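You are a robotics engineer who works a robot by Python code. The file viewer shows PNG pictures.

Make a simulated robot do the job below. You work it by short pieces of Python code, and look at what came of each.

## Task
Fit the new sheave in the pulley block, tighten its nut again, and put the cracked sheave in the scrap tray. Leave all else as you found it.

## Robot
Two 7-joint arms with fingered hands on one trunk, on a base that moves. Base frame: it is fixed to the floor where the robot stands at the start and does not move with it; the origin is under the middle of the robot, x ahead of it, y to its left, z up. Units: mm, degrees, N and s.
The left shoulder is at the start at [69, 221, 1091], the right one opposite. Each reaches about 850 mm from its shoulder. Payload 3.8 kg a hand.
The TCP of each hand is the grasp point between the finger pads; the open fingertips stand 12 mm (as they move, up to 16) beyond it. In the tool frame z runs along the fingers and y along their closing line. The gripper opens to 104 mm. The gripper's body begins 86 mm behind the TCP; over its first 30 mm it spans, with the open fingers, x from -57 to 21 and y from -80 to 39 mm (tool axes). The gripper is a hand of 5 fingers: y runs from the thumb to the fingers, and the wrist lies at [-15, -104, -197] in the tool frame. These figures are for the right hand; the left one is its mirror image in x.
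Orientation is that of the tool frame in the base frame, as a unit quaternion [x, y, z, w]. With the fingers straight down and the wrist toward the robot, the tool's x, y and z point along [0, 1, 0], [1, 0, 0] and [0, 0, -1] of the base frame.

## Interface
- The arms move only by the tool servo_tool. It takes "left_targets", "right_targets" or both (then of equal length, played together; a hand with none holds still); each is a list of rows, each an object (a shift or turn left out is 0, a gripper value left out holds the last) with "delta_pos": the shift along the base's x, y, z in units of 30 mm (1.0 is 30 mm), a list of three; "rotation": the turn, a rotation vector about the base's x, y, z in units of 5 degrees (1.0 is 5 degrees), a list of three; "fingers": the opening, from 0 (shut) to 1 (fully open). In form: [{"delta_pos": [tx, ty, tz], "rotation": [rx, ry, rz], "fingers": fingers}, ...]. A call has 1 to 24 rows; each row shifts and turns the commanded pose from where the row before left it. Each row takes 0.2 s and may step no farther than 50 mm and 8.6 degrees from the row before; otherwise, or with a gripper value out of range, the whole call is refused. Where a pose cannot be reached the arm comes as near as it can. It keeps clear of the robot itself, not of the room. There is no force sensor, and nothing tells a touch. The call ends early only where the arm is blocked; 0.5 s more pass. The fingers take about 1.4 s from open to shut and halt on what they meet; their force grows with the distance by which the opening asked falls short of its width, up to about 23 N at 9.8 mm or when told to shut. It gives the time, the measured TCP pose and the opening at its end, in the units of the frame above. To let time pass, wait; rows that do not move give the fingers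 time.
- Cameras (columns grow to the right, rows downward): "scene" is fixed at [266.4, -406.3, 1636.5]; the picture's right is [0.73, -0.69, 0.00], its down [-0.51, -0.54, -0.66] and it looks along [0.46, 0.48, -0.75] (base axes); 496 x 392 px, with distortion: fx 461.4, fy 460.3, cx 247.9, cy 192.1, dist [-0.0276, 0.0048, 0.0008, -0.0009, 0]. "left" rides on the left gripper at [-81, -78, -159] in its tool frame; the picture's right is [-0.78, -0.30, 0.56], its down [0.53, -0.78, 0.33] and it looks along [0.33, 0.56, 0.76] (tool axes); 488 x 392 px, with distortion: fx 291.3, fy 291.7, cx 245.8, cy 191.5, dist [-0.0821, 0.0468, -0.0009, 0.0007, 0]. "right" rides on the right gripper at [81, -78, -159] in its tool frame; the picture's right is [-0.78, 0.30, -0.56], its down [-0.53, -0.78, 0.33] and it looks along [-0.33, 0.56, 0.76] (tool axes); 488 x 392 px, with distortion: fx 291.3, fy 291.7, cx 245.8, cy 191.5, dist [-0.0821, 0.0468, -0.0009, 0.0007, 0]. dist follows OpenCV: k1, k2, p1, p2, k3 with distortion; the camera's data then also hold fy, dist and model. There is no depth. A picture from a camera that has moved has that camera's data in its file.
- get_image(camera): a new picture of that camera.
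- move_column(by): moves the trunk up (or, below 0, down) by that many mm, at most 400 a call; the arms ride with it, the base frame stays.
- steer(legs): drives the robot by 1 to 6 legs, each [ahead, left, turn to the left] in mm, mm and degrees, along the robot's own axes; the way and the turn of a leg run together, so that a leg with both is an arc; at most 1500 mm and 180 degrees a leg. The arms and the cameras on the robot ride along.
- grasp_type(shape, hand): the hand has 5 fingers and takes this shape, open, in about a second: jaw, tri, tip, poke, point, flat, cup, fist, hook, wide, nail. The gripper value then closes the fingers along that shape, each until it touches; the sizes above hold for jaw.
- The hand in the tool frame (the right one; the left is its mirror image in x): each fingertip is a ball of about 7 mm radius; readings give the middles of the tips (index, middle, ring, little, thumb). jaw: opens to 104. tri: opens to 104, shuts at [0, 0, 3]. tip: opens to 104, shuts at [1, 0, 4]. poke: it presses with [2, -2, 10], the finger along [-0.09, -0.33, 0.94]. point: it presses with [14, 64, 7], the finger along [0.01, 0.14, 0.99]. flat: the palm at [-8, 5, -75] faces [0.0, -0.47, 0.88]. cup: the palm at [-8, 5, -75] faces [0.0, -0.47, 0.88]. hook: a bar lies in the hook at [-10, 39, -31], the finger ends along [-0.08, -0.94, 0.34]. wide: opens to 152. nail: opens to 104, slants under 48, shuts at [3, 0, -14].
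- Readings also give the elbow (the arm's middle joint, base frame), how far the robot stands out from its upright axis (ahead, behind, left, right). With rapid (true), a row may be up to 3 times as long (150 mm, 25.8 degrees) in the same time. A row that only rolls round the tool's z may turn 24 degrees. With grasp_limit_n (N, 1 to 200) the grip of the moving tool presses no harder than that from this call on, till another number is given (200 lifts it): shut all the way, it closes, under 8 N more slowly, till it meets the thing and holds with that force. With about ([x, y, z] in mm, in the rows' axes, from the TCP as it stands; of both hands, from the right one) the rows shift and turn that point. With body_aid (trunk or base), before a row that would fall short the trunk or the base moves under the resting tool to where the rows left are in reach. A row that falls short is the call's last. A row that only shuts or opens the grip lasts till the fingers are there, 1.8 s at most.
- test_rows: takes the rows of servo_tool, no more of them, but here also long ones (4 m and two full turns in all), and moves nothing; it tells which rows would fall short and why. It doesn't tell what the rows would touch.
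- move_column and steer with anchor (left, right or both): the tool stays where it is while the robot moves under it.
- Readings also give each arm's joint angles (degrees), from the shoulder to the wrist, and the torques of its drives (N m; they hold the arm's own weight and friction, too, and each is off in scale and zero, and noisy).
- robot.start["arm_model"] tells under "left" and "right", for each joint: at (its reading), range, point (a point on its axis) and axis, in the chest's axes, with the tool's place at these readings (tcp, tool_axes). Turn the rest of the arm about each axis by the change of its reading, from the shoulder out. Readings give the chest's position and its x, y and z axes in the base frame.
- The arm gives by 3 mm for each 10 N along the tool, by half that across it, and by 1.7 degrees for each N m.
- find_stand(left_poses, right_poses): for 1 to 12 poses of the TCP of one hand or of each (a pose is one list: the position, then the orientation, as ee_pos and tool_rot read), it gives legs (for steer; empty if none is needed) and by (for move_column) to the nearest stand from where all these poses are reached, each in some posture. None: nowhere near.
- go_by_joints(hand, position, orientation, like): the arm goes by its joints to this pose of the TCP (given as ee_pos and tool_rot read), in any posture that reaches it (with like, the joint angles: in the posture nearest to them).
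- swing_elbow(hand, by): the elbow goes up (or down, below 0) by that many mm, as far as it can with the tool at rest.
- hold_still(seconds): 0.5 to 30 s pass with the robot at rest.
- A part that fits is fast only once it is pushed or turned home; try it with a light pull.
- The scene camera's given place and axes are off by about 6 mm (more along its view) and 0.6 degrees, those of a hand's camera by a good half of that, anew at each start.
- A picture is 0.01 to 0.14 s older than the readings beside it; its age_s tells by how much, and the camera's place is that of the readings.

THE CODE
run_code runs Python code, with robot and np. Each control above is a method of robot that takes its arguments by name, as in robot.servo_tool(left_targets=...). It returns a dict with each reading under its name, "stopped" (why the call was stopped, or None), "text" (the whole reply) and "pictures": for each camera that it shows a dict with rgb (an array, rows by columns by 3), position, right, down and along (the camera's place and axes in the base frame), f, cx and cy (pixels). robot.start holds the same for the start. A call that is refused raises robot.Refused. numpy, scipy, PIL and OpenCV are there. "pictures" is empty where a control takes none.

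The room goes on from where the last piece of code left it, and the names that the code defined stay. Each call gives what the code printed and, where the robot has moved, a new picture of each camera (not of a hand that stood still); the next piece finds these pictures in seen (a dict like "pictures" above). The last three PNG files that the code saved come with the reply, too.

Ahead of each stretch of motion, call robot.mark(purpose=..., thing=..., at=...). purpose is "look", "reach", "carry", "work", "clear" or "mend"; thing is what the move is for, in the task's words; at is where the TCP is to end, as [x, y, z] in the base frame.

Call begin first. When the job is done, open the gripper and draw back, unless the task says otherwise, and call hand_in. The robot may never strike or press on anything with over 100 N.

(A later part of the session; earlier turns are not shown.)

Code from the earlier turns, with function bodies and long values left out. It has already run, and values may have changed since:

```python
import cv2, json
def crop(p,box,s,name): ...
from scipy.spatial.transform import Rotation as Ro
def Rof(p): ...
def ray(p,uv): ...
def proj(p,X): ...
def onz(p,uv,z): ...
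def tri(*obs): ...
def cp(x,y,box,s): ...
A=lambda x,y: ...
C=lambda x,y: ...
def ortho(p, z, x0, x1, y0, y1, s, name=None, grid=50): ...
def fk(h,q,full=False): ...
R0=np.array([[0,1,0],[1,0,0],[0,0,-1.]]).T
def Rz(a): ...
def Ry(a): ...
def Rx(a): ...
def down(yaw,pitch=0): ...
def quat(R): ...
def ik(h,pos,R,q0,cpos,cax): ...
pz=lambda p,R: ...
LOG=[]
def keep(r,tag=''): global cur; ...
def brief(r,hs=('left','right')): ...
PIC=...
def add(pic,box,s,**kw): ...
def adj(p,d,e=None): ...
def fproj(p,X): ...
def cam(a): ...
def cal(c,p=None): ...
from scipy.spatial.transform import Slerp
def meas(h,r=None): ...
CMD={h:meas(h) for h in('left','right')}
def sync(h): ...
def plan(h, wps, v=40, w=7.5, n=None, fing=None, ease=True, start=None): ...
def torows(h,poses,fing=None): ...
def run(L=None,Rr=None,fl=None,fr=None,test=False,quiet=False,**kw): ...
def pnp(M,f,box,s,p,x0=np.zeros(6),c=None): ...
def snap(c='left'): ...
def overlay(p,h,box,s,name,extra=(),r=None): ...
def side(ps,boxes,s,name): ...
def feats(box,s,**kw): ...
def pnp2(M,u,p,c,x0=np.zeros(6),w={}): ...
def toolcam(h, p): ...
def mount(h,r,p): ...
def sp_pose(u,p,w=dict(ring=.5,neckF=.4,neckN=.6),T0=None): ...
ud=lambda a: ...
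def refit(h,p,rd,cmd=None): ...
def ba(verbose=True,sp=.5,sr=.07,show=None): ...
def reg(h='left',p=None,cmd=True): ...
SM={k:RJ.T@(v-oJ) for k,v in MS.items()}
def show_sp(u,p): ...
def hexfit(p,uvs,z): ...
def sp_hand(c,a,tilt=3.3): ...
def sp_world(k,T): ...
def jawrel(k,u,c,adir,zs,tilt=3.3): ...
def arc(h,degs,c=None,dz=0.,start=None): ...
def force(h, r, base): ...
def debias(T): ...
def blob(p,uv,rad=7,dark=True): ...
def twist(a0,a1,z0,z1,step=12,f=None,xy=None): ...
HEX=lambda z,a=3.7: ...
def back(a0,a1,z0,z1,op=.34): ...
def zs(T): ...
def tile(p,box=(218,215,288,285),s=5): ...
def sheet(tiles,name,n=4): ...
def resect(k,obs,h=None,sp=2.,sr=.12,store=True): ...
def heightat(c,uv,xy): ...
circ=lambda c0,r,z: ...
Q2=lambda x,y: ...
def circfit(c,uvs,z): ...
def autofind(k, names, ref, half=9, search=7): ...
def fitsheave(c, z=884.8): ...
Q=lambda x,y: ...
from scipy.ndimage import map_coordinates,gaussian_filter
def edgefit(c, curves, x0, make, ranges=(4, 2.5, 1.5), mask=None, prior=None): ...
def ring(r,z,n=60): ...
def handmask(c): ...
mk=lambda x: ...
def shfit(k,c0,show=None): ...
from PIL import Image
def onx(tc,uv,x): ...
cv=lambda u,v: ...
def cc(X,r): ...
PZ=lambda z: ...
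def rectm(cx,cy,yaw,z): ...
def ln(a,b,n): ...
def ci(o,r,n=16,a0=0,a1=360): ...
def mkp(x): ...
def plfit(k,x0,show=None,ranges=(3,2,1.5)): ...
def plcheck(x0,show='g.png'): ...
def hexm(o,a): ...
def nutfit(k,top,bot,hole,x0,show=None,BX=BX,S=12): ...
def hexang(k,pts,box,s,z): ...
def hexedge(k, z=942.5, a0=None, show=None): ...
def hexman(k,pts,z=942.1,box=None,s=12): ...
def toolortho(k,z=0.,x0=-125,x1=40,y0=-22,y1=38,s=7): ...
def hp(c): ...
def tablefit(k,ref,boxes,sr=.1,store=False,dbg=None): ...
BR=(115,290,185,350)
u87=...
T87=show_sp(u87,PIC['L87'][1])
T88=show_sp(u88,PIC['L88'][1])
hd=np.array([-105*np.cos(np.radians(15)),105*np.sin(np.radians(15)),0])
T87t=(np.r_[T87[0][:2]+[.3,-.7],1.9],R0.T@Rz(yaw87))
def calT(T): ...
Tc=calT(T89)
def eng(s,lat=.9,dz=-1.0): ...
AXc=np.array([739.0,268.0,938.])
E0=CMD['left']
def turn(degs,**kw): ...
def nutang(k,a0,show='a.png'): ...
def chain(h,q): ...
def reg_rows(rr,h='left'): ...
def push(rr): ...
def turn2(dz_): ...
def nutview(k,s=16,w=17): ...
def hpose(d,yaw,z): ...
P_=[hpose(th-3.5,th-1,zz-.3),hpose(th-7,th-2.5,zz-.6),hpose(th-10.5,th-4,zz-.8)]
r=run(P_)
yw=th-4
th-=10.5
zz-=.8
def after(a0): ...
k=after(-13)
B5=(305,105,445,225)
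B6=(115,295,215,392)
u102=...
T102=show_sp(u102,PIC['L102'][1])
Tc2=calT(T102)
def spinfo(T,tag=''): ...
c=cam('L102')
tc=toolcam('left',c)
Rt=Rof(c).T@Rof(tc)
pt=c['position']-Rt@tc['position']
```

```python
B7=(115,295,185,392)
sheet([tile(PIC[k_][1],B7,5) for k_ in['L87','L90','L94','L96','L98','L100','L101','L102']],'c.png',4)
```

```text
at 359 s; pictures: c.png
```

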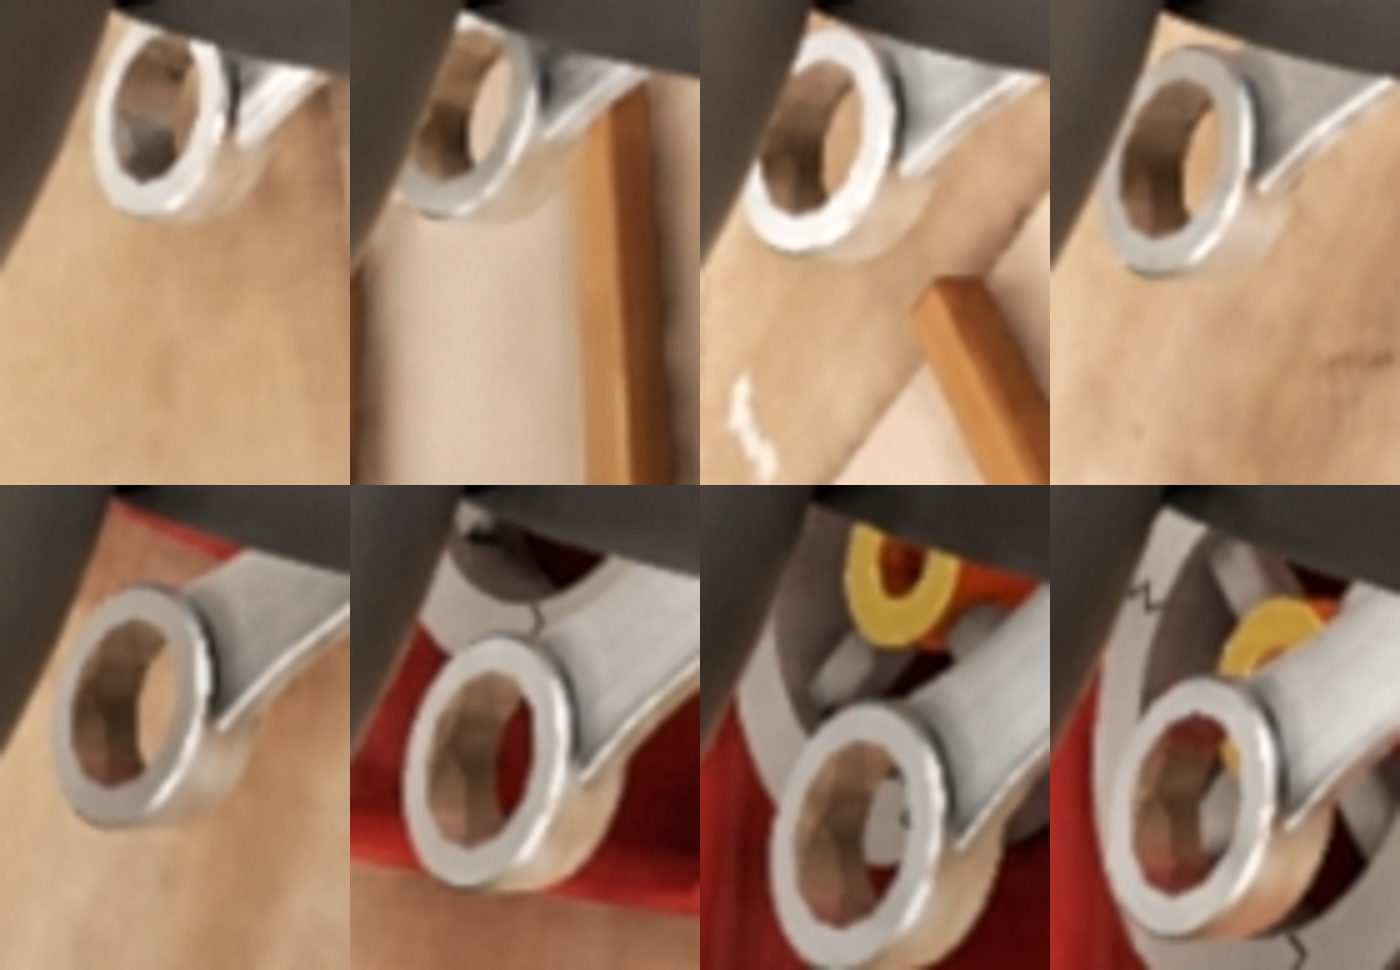

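```python
RU=dict(L87=(160,108),L90=(458-350,105),L94=(812-700,140),L96=(1172-1050,158),L98=(126,702-485),L100=(482-350,760-485),L101=(852-700,836-485),L102=(1188-1050,803-485))
tc=toolcam('left',PIC['L87'][1])
J0=T87t[0]+[0,0,-4];R0_=onz(tc,cp(*RU['L87'],B7,5),1.9-5);LEN=np.linalg.norm(R0_-J0);print(J0,R0_,LEN)
for k_ in['L90','L94']:
    ob=autofind(k_,['sNL','labTL','labTR','trNL','hL'],'L89',half=6,search=5);print();resect(k_,{n:v for n,v in ob.items() if n in(['sNL','labTL','labTR','trNL'] if k_=='L90' else ['labTR','sNL'])})
def handle(k_,uv,dj=0.):
    c=cam(k_);Rt=Rof(c).T@Rof(tc);pt=c['position']-Rt@tc['position']
    x=hexedge(k_,942.2,HA.get(k_));Jw=np.r_[x[:2],942.2+dj];J=Rt.T@(Jw-pt)
    o,d=ray(tc,uv);d=d/np.linalg.norm(d);b=d@(o-J);s_=-b+np.sqrt(b*b-((o-J)@(o-J)-(LEN+.5)**2));Rg=o+s_*d
    g=J+(Rg-J)*(-J[0])/(Rg-J)[0];Rw=pt+Rt@Rg
    print('   jaw top in tool',J,'handle mid at grip',g+[0,0,4.5],'world pitch',np.degrees(np.arcsin((Rw[2]-1-Jw[2])/LEN)).round(1),'world ring',Rw,'tcp',pt)
HA=dict(L90=.7,L94=33.6,L96=21,L98=9.6,L100=58,L101=52.5,L102=43.3)
for k_ in list(RU)[1:]:handle(k_,cp(*RU[k_],B7,5))
```

```text
[-103.4   14.1   -2.1] [98.  -8.4 -3.1] 202.61527274783785
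sNL 0.9; labTL 0.99; labTR 0.99; trNL 0.99; hL 0.21; 
L90 tcp [708.8 370.  946.6] minus cmd [-133.9   77.6    9.8] sd [0.5 0.6 0.7] res [-0.1 -0.1 -0.1  0.1  0.2 -0.2  0.1  0.1]
sNL 0.84; labTL 0.85; labTR 0.99; trNL 0.76; hL 0.92; 
L94 tcp [765.  371.2 947.9] minus cmd [-77.7  78.9  11.1] sd [0.5 0.6 0.9] res [-0.3  0.2  0.5 -0.3]
L90 hex [739.4 269. ] corner 2.1 35 0.17 81
   jaw top in tool [-104.5   13.8    6.4] handle mid at grip [0.  2.1 0.4] world pitch 4.4 world ring [684.1 463.7 958.7] tcp [708.8 369.9 946.5]
L94 hex [739.4 269. ] corner 33.8 36 0.24 78
   jaw top in tool [-104.    14.7    7.6] handle mid at grip [ 0.  -0.1  0.8] world pitch 4.8 world ring [788.1 465.4 960. ] tcp [765.  371.  947.8]
L96 hex [739.2 268.7] corner 20.8 36 0.23 83
   jaw top in tool [-104.8   15.2    3.8] handle mid at grip [ 0.  -1.5 -0.7] world pitch 3.4 world ring [827.8 451.  955.2] tcp [787.1 363.2 943.9]
L98 hex [739.6 269.3] corner 9.4 36 0.17 92
   jaw top in tool [-105.    17.1    2.2] handle mid at grip [-0.  -5.5 -2.8] world pitch 3.4 world ring [864.4 429.1 955.2] tcp [809.5 349.6 942.1]
L100 hex [739.2 269.9] corner 55.8 25 0.09 53
   jaw top in tool [-105.8   18.3    0.8] handle mid at grip [  0. -10.  -5.] world pitch 3.9 world ring [896.1 398.  956.9] tcp [828.3 329.8 941.1]
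L101 hex [739.6 269. ] corner 52.4 35 0.08 90
   jaw top in tool [-105.5   22.     1.3] handle mid at grip [ -0.  -14.6  -5.8] world pitch 4.1 world ring [904.5 386.6 957.5] tcp [834.8 319.5 941. ]
L102 hex [739.9 269. ] corner 43.0 36 0.17 99
   jaw top in tool [-107.1   10.9   -0.5] handle mid at grip [  0.  -16.6  -5.9] world pitch 3.6 world ring [920.4 361.1 955.8] tcp [842.1 302.7 940. ]
at 359 s; pictures: none, as the robot has not moved
```

```python
r=run([hpose(th+.5,yw,zz+3.5),hpose(th+1.5,yw,zz+7.3)]);th+=1.5;zz+=7.3
print('tips',r['left_fingertips'][:3],r['left_fingertips'][4],r['left_width'],'push',push(r).round(1))
k=after(-17);HA[k]=43
sheet([tile(PIC[k_][1],B7,7) for k_ in['L102',k]],'c.png',2)
Image.fromarray(np.vstack([toolortho(k_,y1=50,x0=-128,x1=25,y0=-40,s=6) for k_ in['L102',k]])).save('b.png')
```

```text
t 361.8 stopped None
left [841.7, 303.3, 943.8] ypr [-77.5  -2.7  -0.5] w 16.3 q [108.9, 28.9, -94.5, 60.9, 126.3, -65.7, -51.6] tq [14.91, -5.39, 17.25, 0.89, 1.92, 2.87, 0.11]
left err [-0.3  8.3 -0.3] [-0.  -0.3  0.6]
tips [[-5.8, 9.8, 3.7], [11.9, 14.1, 2.5], [27.9, 11.3, 0.6]] [-3.5, -31.3, 5.4] 16.3 push [ 4.2 11.8 -5.7]
registered L103
sFR 0.84; sNR 0.95; sFL 0.72; hR 0.93; hL 0.98; 
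L103 tcp [841.9 302.5 945. ] minus cmd [-0.1  7.5  0.9] sd [0.4 0.5 0.5] res [-1.1  0.3  1.   0.1  0.8  0.6  0.   0.  -0.6 -0.7]
L103 hex [739.8 268.9] corner 43.4 35 0.24 91
at 362 s; pictures: scene, left, c.png, b.png
```

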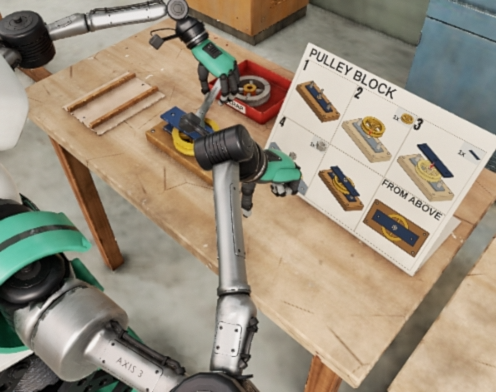

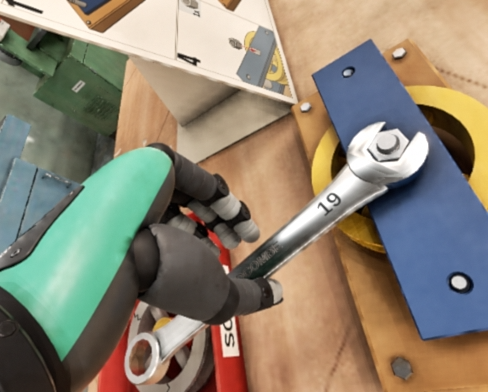

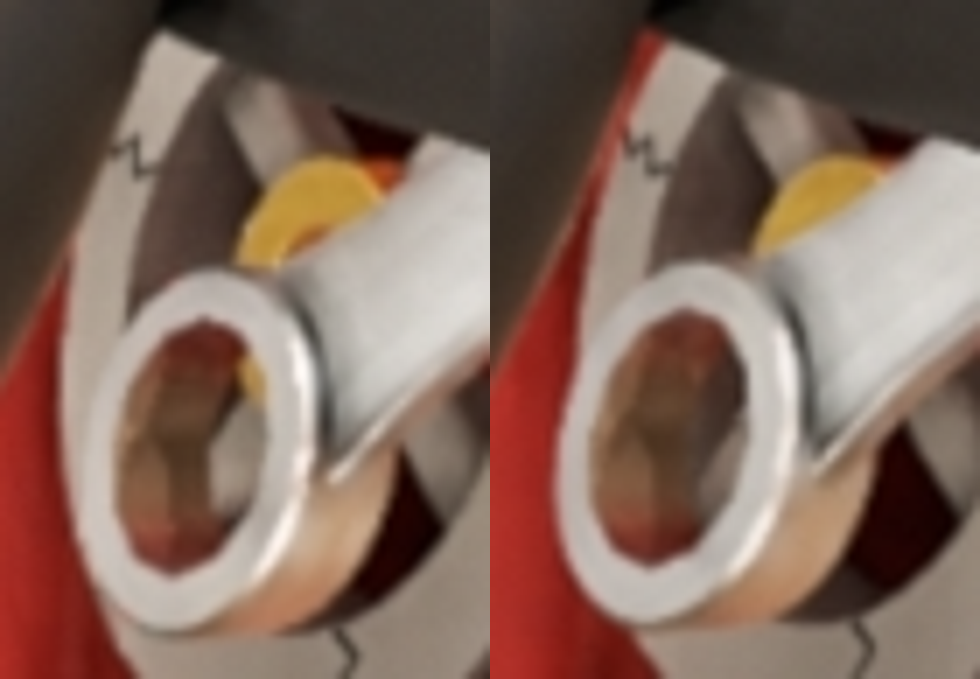

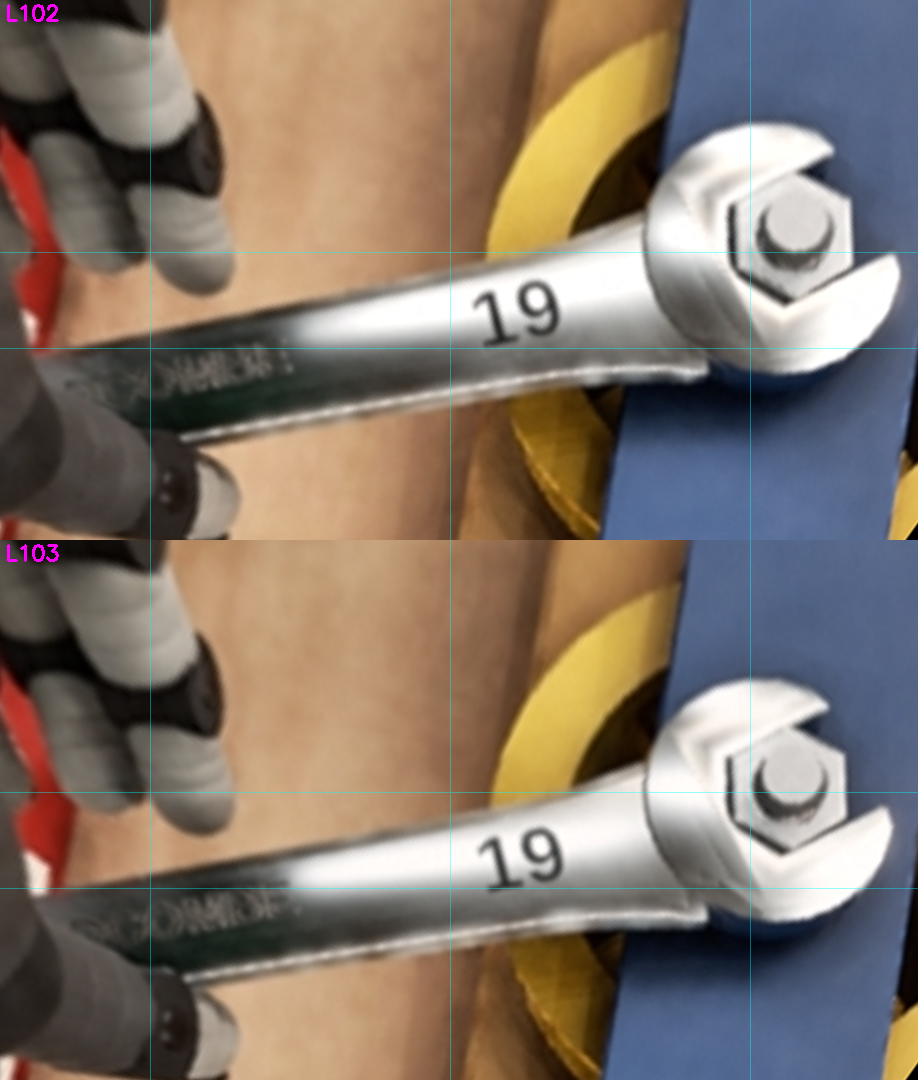

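```python
import time
def gradimg(c):
    im=gaussian_filter(c['rgb'].astype('f4'),(.6,.6,0));gy,gx=np.gradient(im,axis=(0,1));return gx,gy
def escore(c,G,X,Tn):
    u=fproj(c,X.reshape(-1,3));t=fproj(c,(X+.1*Tn).reshape(-1,3))-u;n=np.c_[-t[:,1],t[:,0]];n/=np.linalg.norm(n,axis=1)[:,None]
    uf=u.astype('f4').reshape(X.shape[0],-1,2);n=n.reshape(X.shape[0],-1,2)
    gx=cv2.remap(G[0],uf[...,0],uf[...,1],cv2.INTER_LINEAR);gy=cv2.remap(G[1],uf[...,0],uf[...,1],cv2.INTER_LINEAR)
    return np.sqrt(np.linalg.norm(gx*n[...,:1]+gy*n[...,1:],axis=-1)).mean(1)
Hh=hexm([0,0,0],43.3);HX=np.vstack([ln(Hh[i]*.85+Hh[(i+1)%6]*.15,Hh[i]*.15+Hh[(i+1)%6]*.85,5)[0] for i in range(6)]);HT=np.vstack([ln(Hh[i],Hh[(i+1)%6],5)[1] for i in range(6)])
RX=np.vstack([ci([0,0,0],15.2,24,-140,140)[0],ci([0,0,0],10.5,24)[0]]);RT=np.vstack([ci([0,0,0],15.2,24,-140,140)[1],ci([0,0,0],10.5,24)[1]])
def quick(c,rr,show=None):
    G=gradimg(c);g=np.arange(-4,4.01,.4);D=np.array([[739.5+a,268.8+b,942.2] for a in g for b in g])
    J=D[escore(c,G,D[:,None]+HX,np.broadcast_to(HT,(len(D),)+HT.shape)).argmax()]
    cand=[(a,p) for a in np.arange(24,30.1,.2) for p in np.arange(-2,10.1,.2)]
    Rm=Ro.from_euler('ZYX',[[a,-p,-2] for a,p in cand],degrees=True).as_matrix()
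    X=np.einsum('nij,kj->nki',Rm,RX+[LEN+.5,0,1])+J;Tn=np.einsum('nij,kj->nki',Rm,RT)
    sc=escore(c,G,X,Tn);j=sc.argmax();tc=toolcam('left',c);Rt=Rof(c).T@Rof(tc);pt=c['position']-Rt@tc['position']
    th_=pt+Rt@np.array(rr['left_fingertips'][4]);q=Rm[j].T@(th_-J)
    H=-4-q[2];gm=Rt.T@(J+Rm[j]@[q[0],0,-4]-pt)
    print('dir %.1f pitch %.1f score %.2f thumb along %.1f side %.1f  H %.1f'%(*cand[j],sc[j],q[0],q[1],H),'handle in tool',gm,J[:2])
    if show:overlay(c,None,(100,90,450,392),3,show,extra=[X[j][:24],X[j][24:],HX+J])
    return H
t0=time.time()
for k_,rr in[('L102',LOG[-2][1]),('L103',cur)]:quick(cam(k_),rr,'a.png')
print(time.time()-t0)
p0,R_=CMD['left'];CP=p0+R_@np.array([-3.5,-26,-4]);ah=np.array([np.cos(np.radians(27)),np.sin(np.radians(27)),.08]);ah/=np.linalg.norm(ah)
def tilt(a,dz=0):
    Q=Ro.from_rotvec(ah*np.radians(a)).as_matrix();return (CP+Q@(p0-CP)+[0,0,dz],Q@R_)
print(Ro.from_matrix(tilt(20)[1]@R0.T).as_euler('ZYX',degrees=True),Ro.from_matrix(R_@R0.T).as_euler('ZYX',degrees=True))
```

```text
dir 27.0 pitch 3.6 score 6.72 thumb along 110.0 side 15.3  H 11.3 handle in tool [ -0.6 -16.2  -5.8] [739.9 268.8]
dir 27.0 pitch 5.4 score 7.29 thumb along 110.0 side 15.6  H 10.0 handle in tool [ -0.7 -15.8  -4.5] [739.9 268.8]
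1.0427038669586182
[-77.1  16.7  -5.8] [-78.1  -2.6  -0.8]
at 362 s; pictures: a.png
```

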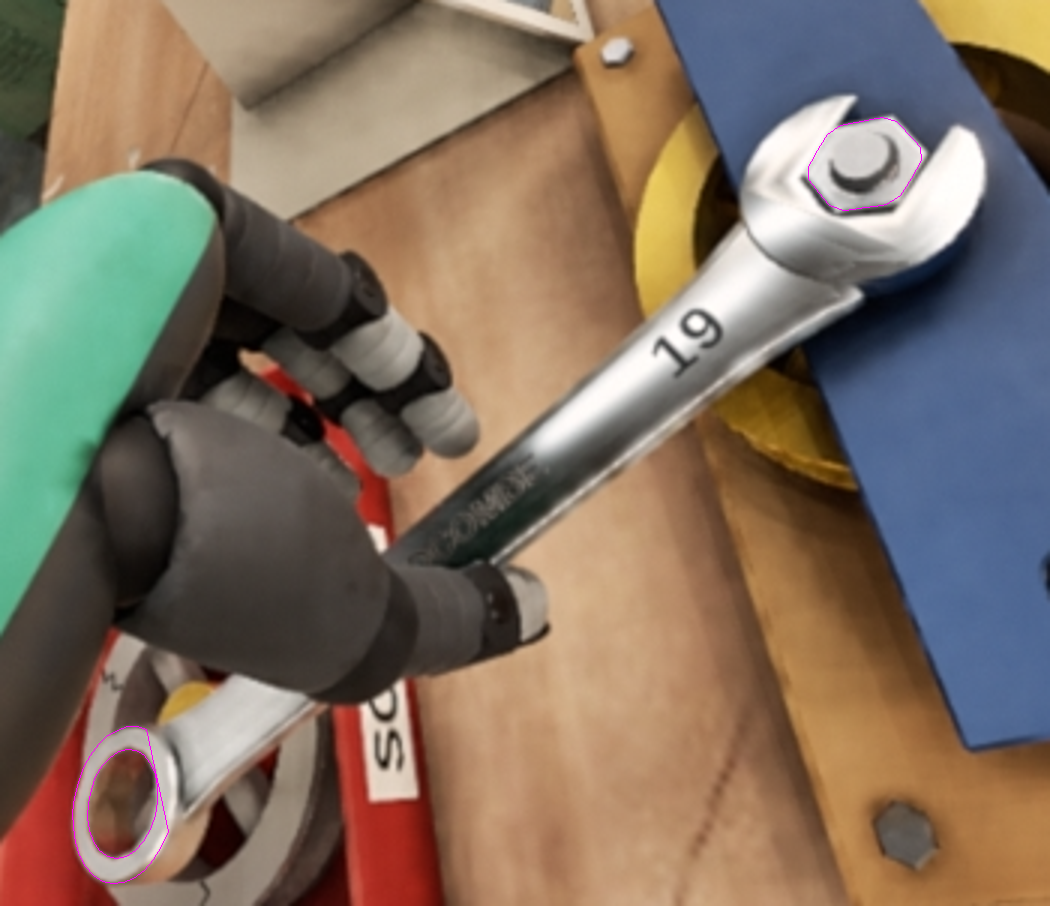

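```python
def quick(c,rr,show=None):
    G=gradimg(c);g=np.arange(-3.5,3.51,.5);D=np.array([[739.5+a,268.8+b,942.2] for a in g for b in g])
    J=D[escore(c,G,D[:,None]+HX,np.broadcast_to(HT,(len(D),)+HT.shape)).argmax()]
    cand=[(a,p) for a in np.arange(24.9,30.4,.3) for p in np.arange(-1.5,8.1,.25)]
    Rm=Ro.from_euler('ZYX',[[a,-p,-2] for a,p in cand],degrees=True).as_matrix()
    X=np.einsum('nij,kj->nki',Rm,RX+[LEN+.5,0,1])+J;Tn=np.einsum('nij,kj->nki',Rm,RT)
    sc=escore(c,G,X,Tn);j=sc.argmax();tc=toolcam('left',c);Rt=Rof(c).T@Rof(tc);pt=c['position']-Rt@tc['position']
    th_=pt+Rt@np.array(rr['left_fingertips'][4]);q=Rm[j].T@(th_-J)
    H=-4-q[2];gm=Rt.T@(J+Rm[j]@[q[0],0,-4]-pt)
    print(rr['time_s'],'dir %.1f pitch %.1f score %.2f thumb along %.1f side %.1f  H %.1f'%(*cand[j],sc[j],q[0],q[1],H),'handle in tool',gm,J[:2],rr['left_fingertips'][4])
    if show:overlay(c,None,(100,90,450,392),3,show,extra=[X[j][:24],X[j][24:],HX+J])
    return H,sc[j]
def gp(d,yaw,z,a,cy=-26):
    p0,R_=hpose(d,yaw,z);CP=p0+R_@np.array([-3.5,cy,0]);Q=Ro.from_rotvec(ah*np.radians(a)).as_matrix();return (CP+Q@(p0-CP),Q@R_)
def qk():
    k=reg('left',cmd=False);return k,quick(cam(k),cur)
print(th,yw,zz)
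robot.mark(purpose='mend',thing='spanner',at=hpose(-78,-78,0)[0].round().tolist())
run([gp(th,yw,zz,a) for a in(5,12,18)],quiet=True)
KS=[];Hp=10
for i in range(7):
    k,(H,sc)=qk();KS.append(k)
    if H<2.5+.5*max(0,Hp-H)*(i>0) or sc<4.5:break
    Hp=H;keep(robot.hold_still(seconds=.5))
r=run([gp(-91,-86,.5,12),gp(-88.5,-84.5,.3,5.5,-22),gp(-85,-82.5,0,0),gp(-81,-80,0,0),gp(-78.3,-78.3,0,0)])
print('tips',r['left_fingertips'][:3],r['left_fingertips'][4],r['left_width'],'push',push(r).round(1))
k=reg('left');quick(cam(k),cur,'a.png')
Image.fromarray(np.vstack([toolortho(k_,y1=38,x0=-128,x1=25,y0=-24,s=6) for k_ in['L90',k]])).save('b.png')
Image.fromarray(PIC[KS[-1]][1]['rgb']).resize((976,784),Image.LANCZOS).save('c.png')
```

```text
-92.5 -87.5 0.6999999999999993
registered L104
363.1 dir 26.4 pitch 5.2 score 7.62 thumb along 110.5 side 17.5  H 7.2 handle in tool [ -1.2 -16.2  -7.3] [739.  268.8] [-3.4, -30.7, 4.6]
registered L105
363.8 dir 26.4 pitch 5.0 score 7.30 thumb along 110.4 side 18.1  H 6.7 handle in tool [ -1.  -15.5  -7. ] [739.5 268.3] [-3.4, -30.7, 4.6]
registered L106
364.4 dir 26.4 pitch 5.0 score 7.43 thumb along 110.4 side 18.1  H 6.7 handle in tool [ -1.  -15.5  -7. ] [739.5 268.3] [-3.4, -30.7, 4.6]
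registered L107
365.1 dir 26.4 pitch 5.0 score 7.35 thumb along 110.4 side 18.1  H 6.7 handle in tool [ -1.  -15.5  -7. ] [739.5 268.3] [-3.4, -30.7, 4.6]
registered L108
365.8 dir 26.4 pitch 5.0 score 7.15 thumb along 110.4 side 18.1  H 6.7 handle in tool [ -1.  -15.5  -7. ] [739.5 268.3] [-3.4, -30.7, 4.6]
registered L109
366.4 dir 26.4 pitch 5.0 score 7.33 thumb along 110.4 side 18.1  H 6.7 handle in tool [ -1.  -15.5  -7. ] [739.5 268.3] [-3.4, -30.7, 4.6]
registered L110
367.1 dir 26.4 pitch 5.0 score 7.64 thumb along 110.4 side 18.1  H 6.7 handle in tool [ -1.  -15.5  -7. ] [739.5 268.3] [-3.4, -30.7, 4.6]
t 369.4 stopped None
left [834.2, 319.2, 947.1] ypr [-68.8  -3.1  -0.5] w 13.6 q [109.7, 36.3, -95.5, 71.7, 121.3, -59.0, -40.3] tq [12.67, -1.42, 11.77, 0.96, 0.73, 0.42, 0.11]
left err [ 2.  -0.3  3.7] [-0.3 -0.5  0.1]
tips [[-6.4, 10.9, 2.9], [11.9, 14.1, 2.5], [27.9, 11.3, 0.6]] [0.0, -12.1, 2.0] 13.6 push [-1.6  0.2 -2. ]
registered L111
369.4 dir 27.9 pitch 4.0 score 4.29 thumb along 107.8 side 11.7  H 1.6 handle in tool [ 1.2 -0.5  0.6] [739.  269.8] [0.0, -12.1, 2.0]
at 369 s; pictures: scene, left, a.png, b.png, c.png
```

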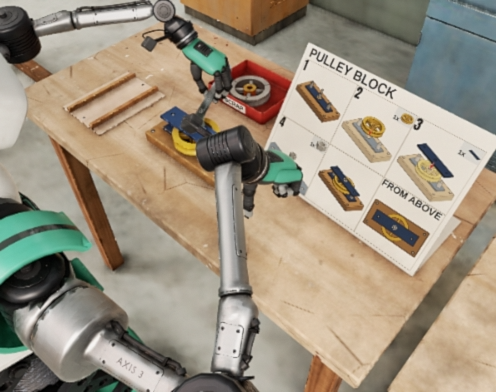

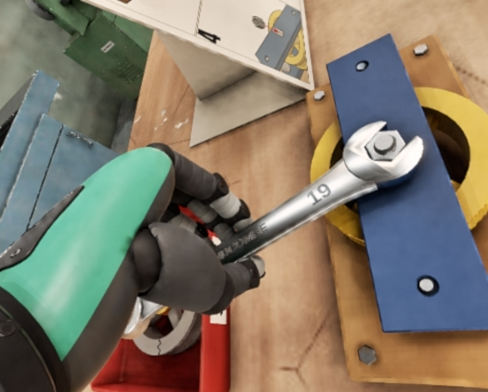

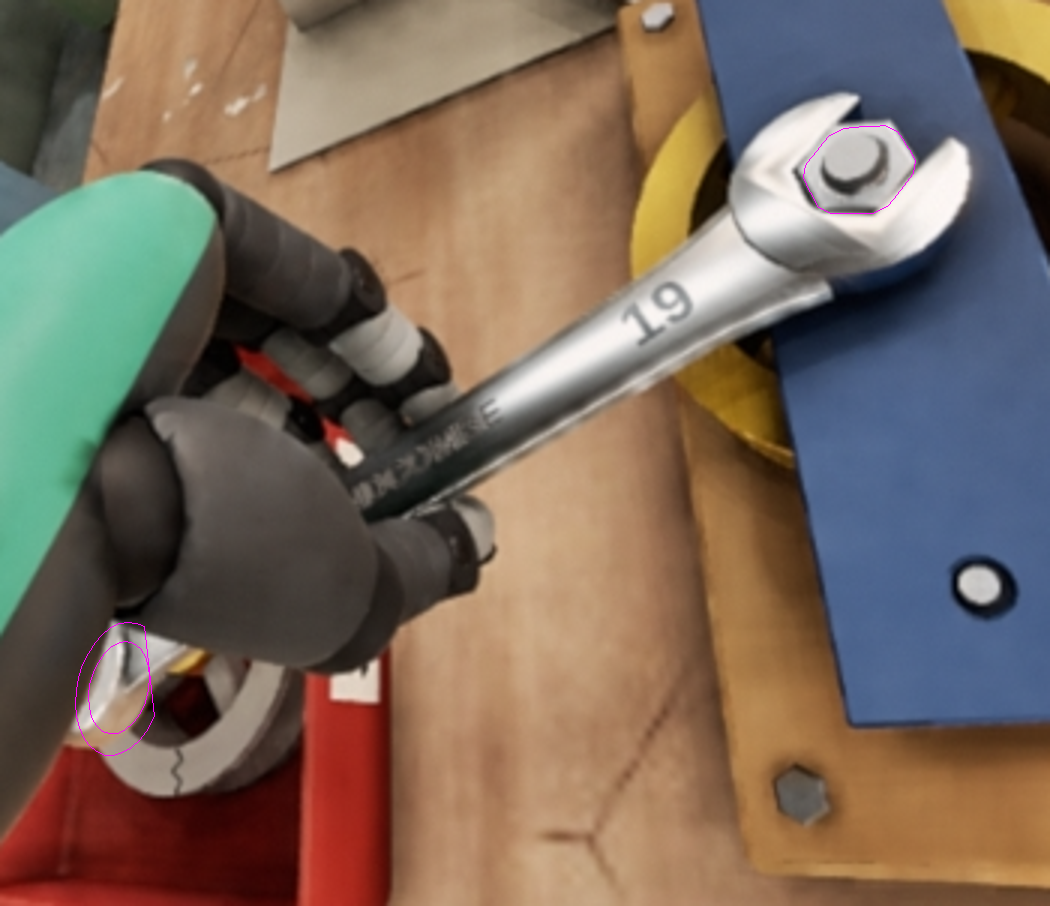

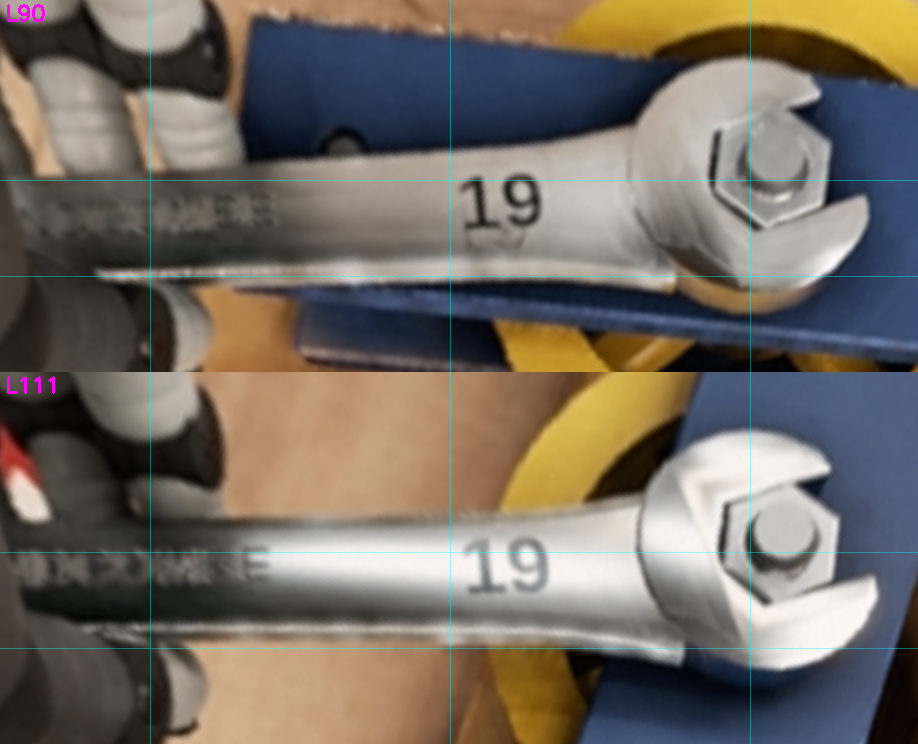

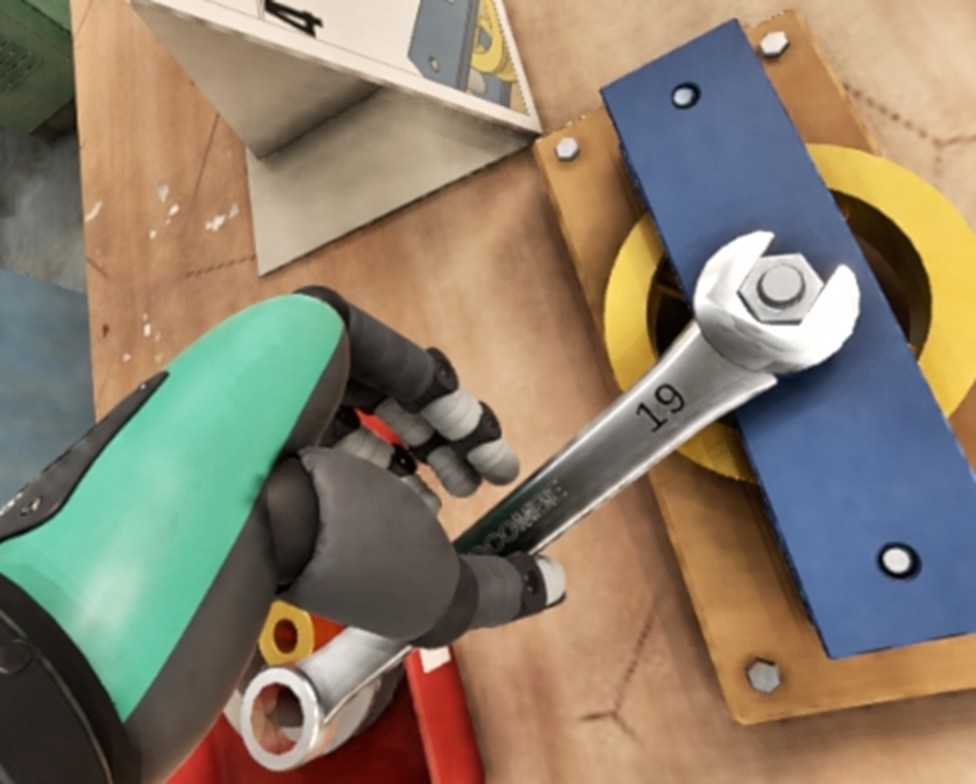

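```python
HD=27.2;a1=np.array([np.cos(np.radians(HD)),np.sin(np.radians(HD)),0]);lat=np.array([-a1[1],a1[0],0])
def rest(pitch=-10.4,hd_=HD,J=None):
    a1=np.array([np.cos(np.radians(hd_)),np.sin(np.radians(hd_)),0]);lat=np.array([-a1[1],a1[0],0])
    Q=Ro.from_rotvec(-lat*np.radians(pitch)).as_matrix();P0=np.array([739.8,268.9,934.9])+26*a1
    return (P0+Q@(-26*a1) if J is None else J),Q@Rz(hd_+195)
hu=T87t[1]@hd/105
BI=np.array([1.,-.3,3.7])
def gripat(Ts,r=98,zt=1.9):
    R=Ts[1]@T87t[1].T;j=T87t[0]+(104.1-r)*hu;j=j+[0,0,zt-1.9];return Ts[0]-R@j-BI,R
Ts=rest();G1=gripat(Ts,106.5,-4);G2=gripat(Ts,98,1.9)
print(Ts[0],CMD['left'][0],G1[0],G2[0],Ro.from_matrix(G1[1]@R0.T).as_euler('ZYX',degrees=True))
mid=(CMD['left'][0]+G1[0])/2+1.0*a1
P_=plan('left',[(mid,Slerp([0,1],Ro.from_matrix([CMD['left'][1],G1[1]]))(.5).as_matrix()),G1],n=6)
run(P_+[G2],test=True)
```

```text
[740.2 269.1 939.6] [832.2 319.5 943.4] [830.9 319.1 912.7] [824.4 315.7 920. ] [-69.2  -1.2 -10.3]
every row is in reach
left fingertips at the last pose, as now bent (base frame): [[823.0, 303.0, 922.0], [840.0, 306.0, 919.0], [855.0, 315.0, 919.0], [871.0, 321.0, 928.0], [821.0, 327.0, 922.0]]
at 369 s; pictures: scene
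```

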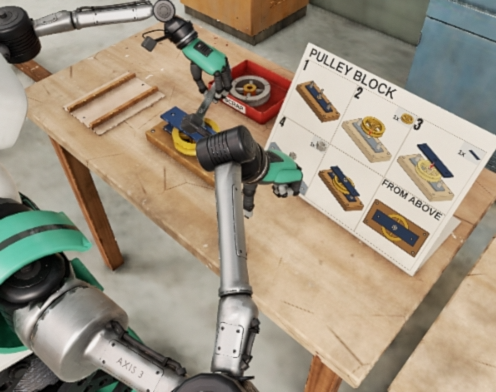

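```python
robot.mark(purpose='mend',thing='spanner',at=G1[0].round().tolist())
r=run(P_)
print('tips',r['left_fingertips'][:3],r['left_fingertips'][4],r['left_width'],'push',push(r).round(1))
k=reg('left');c=cam(k)
Image.fromarray(c['rgb']).resize((976,784),Image.LANCZOS).save('a.png')
Image.fromarray(np.vstack([toolortho(k_,y1=38,x0=-135,x1=25,y0=-24,s=6) for k_ in['L87','L111',k]])).save('b.png')
s=snap('scene');crop(s,(160,50,290,160),7,'s.png')
```

```text
t 371.1 stopped None
left [831.2, 319.4, 915.8] ypr [-69.2  -1.5 -10.2] w 9.8 q [106.5, 30.8, -96.2, 60.1, 129.1, -66.3, -44.6] tq [12.12, -0.81, 11.18, 0.68, 0.6, 0.53, 0.0]
left err [0.3 0.3 3.1] [-0.3 -0.3  0. ]
tips [[-6.4, 7.1, 2.2], [10.8, 12.1, 2.9], [27.9, 11.3, 0.6]] [-0.6, -8.7, 1.3] 9.8 push [-0.1  1.1 -0.5]
registered L112
at 371 s; pictures: scene, left, a.png, b.png, s.png
```

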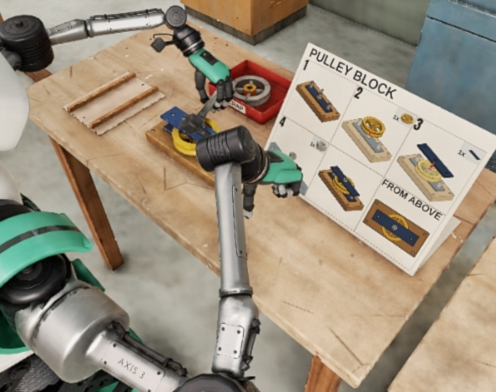

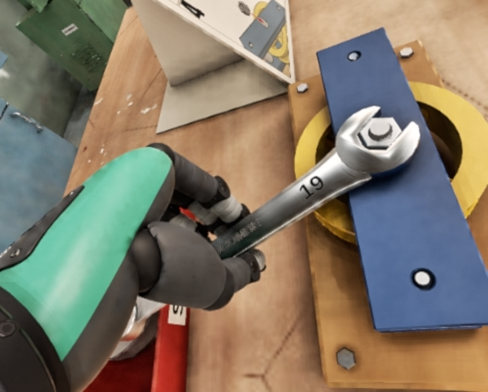

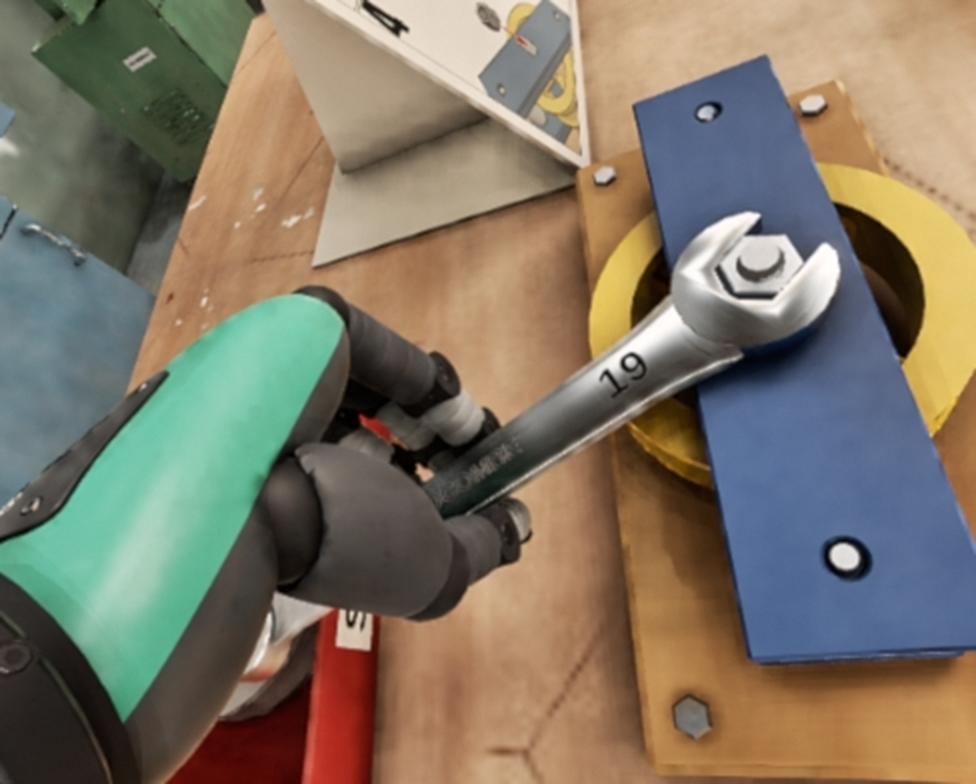

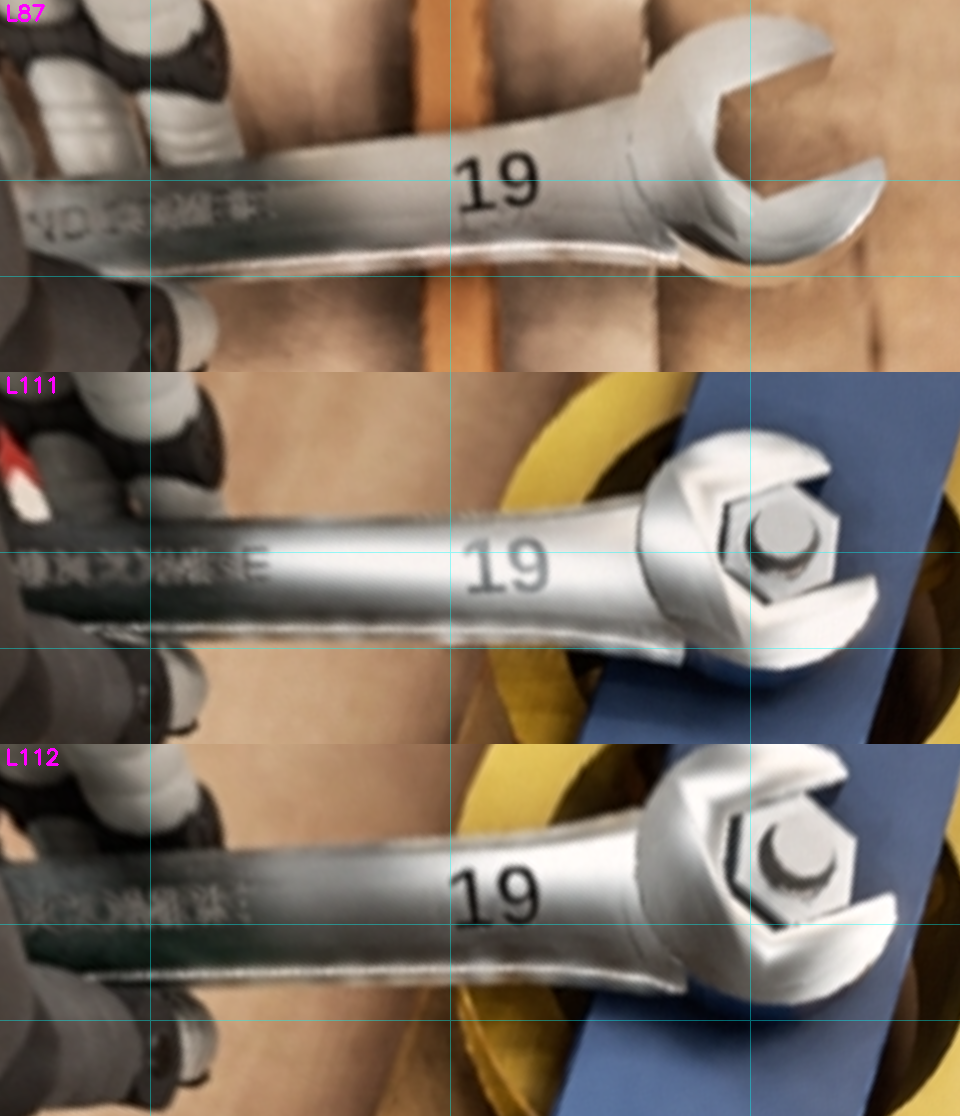

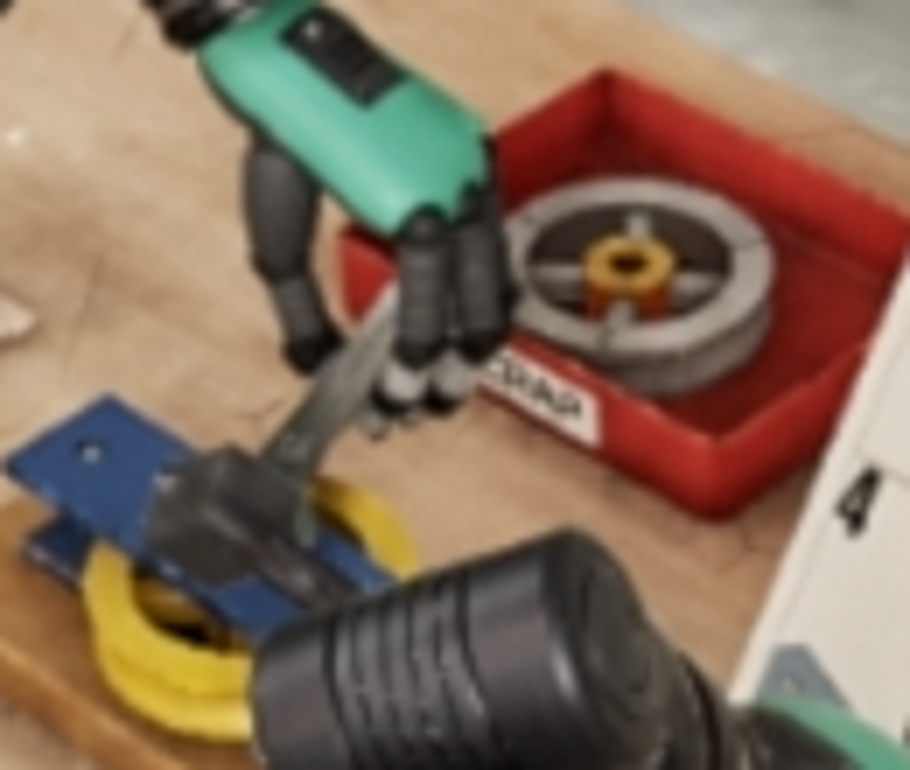

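```python
B8=(290,95,430,210)
crop(cam('L112'),B8,8,'a.png');crop(cam('L112'),(100,280,200,370),8,'c.png');print(cur['left_fingertips'])
Image.fromarray(snap('right')['rgb']).resize((976,784),Image.LANCZOS).save('r.png')
```

```text
[[-6.4, 7.1, 2.2], [10.8, 12.1, 2.9], [27.9, 11.3, 0.6], [42.8, 11.8, -12.4], [-0.6, -8.7, 1.3]]
at 371 s; pictures: a.png, c.png, r.png
```

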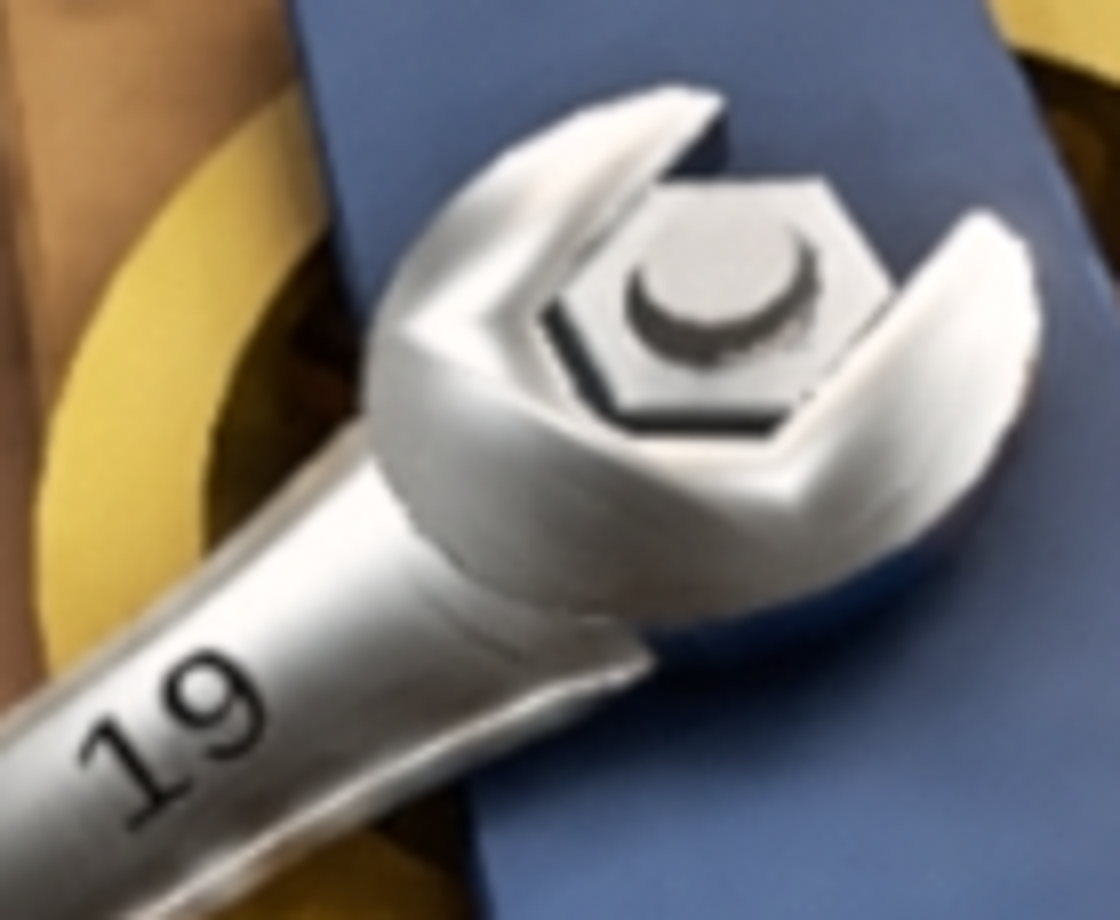

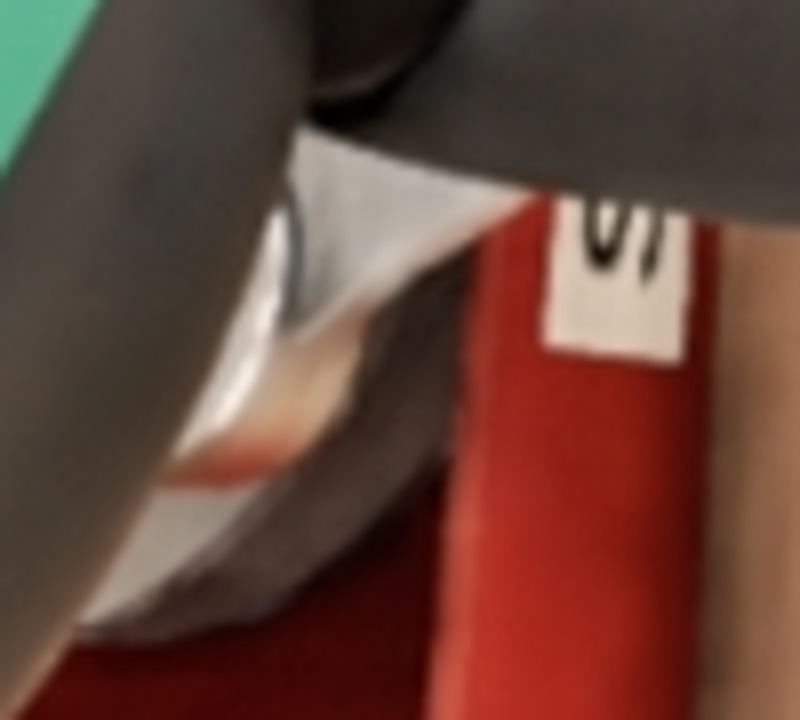

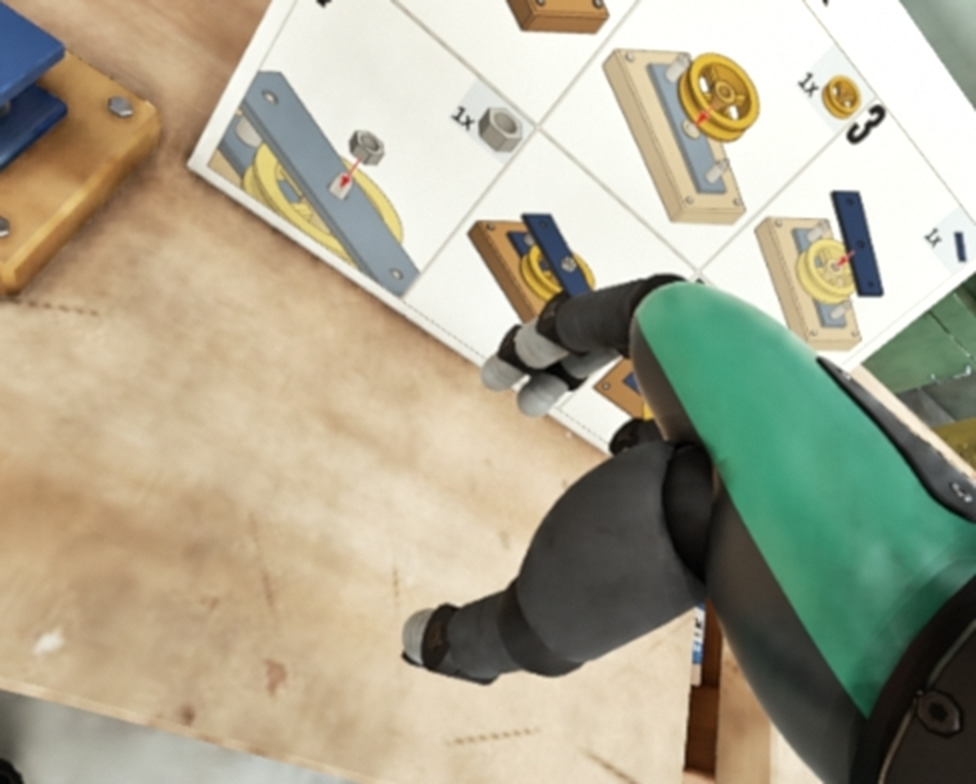

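```python
tc=toolcam('left',PIC['L87'][1])
Xn=onz(tc,cp(338,235,BR,7),T87[0][2]-1.0);SM['rneck']=T87[1].T@(Xn-T87[0]);print(SM['rneck'])
u87['rneck']=cp(338,235,BR,7);u102['rneck']=cp(428,615,B6,9)
u112=feats(B8,8,jF=(724,97),jN=(975,208),t1=(538,310),t0=(620,434),t2=(775,436),nine=(212,688),oneT=(108,728),oneB=(162,806),neckF=(365,415),neckN=(655,662));u112['rneck']=cp(292,343,(100,280),8)
def world(k_,T):
    c=cam(k_);Rt=Rof(c).T@Rof(tc);pt=c['position']-Rt@tc['position'];Rw=Rt@T[1];ax=Rw@hd/105
    print('   world jaw',pt+Rt@T[0],'handle dir',np.degrees(np.arctan2(ax[1],ax[0])).round(1),'pitch',np.degrees(np.arcsin(ax[2])).round(1),'roll',np.degrees(np.arcsin(np.cross(Rw[:,2],ax)[2])).round(1));return pt+Rt@T[0],Rw
ob=autofind('L112',['sFR','sNR','sFL','hR','hL'],'L15',half=6,search=8);print();resect('L112',ob,sp=3.);hexedge('L112',942.2,43)
for k_,u in[('L102',u102),('L112',u112)]:
    T=calT(show_sp(u,PIC[k_][1]));spinfo(T,k_);world(k_,T)
```

```text
[-189.7   40.4   -1.1]
sFR 0.85; sNR 0.93; sFL 0.87; hR 0.92; hL 0.96; 
L112 tcp [832.  319.1 916.9] minus cmd [1.1 0.  4.2] sd [0.4 0.4 0.5] res [-0.7 -0.   1.3  0.3  0.3  0.7  0.1 -0.  -0.5 -0.7]
L112 hex [739.6 269.3] corner 43.7 36 0.27 100
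[-105.9    9.3    4.1] [-61.3   5.1  -1.1] maxres 1.1
L102 jaw [-105.6    8.6    2.7] handle at x=0 [  0.  -16.9  -5.3] from jaw 108.9 pitch (jaw down) 4.2 roll (far up) 1.5 yaw -61.3
   world jaw [740.9 271.4 938.9] handle dir 26.2 pitch 3.0 roll -3.7
[-104.6   14.6   -1.8] [-68.2   6.1   2.9] maxres 1.4
L112 jaw [-104.3   13.9   -3.2] handle at x=0 [  0.    1.6 -14.7] from jaw 105.7 pitch (jaw down) 6.3 roll (far up) 5.0 yaw -68.3
   world jaw [741.1 270.7 938.8] handle dir 27.3 pitch -4.0 roll -5.2
at 371 s; pictures: none, as the robot has not moved
```

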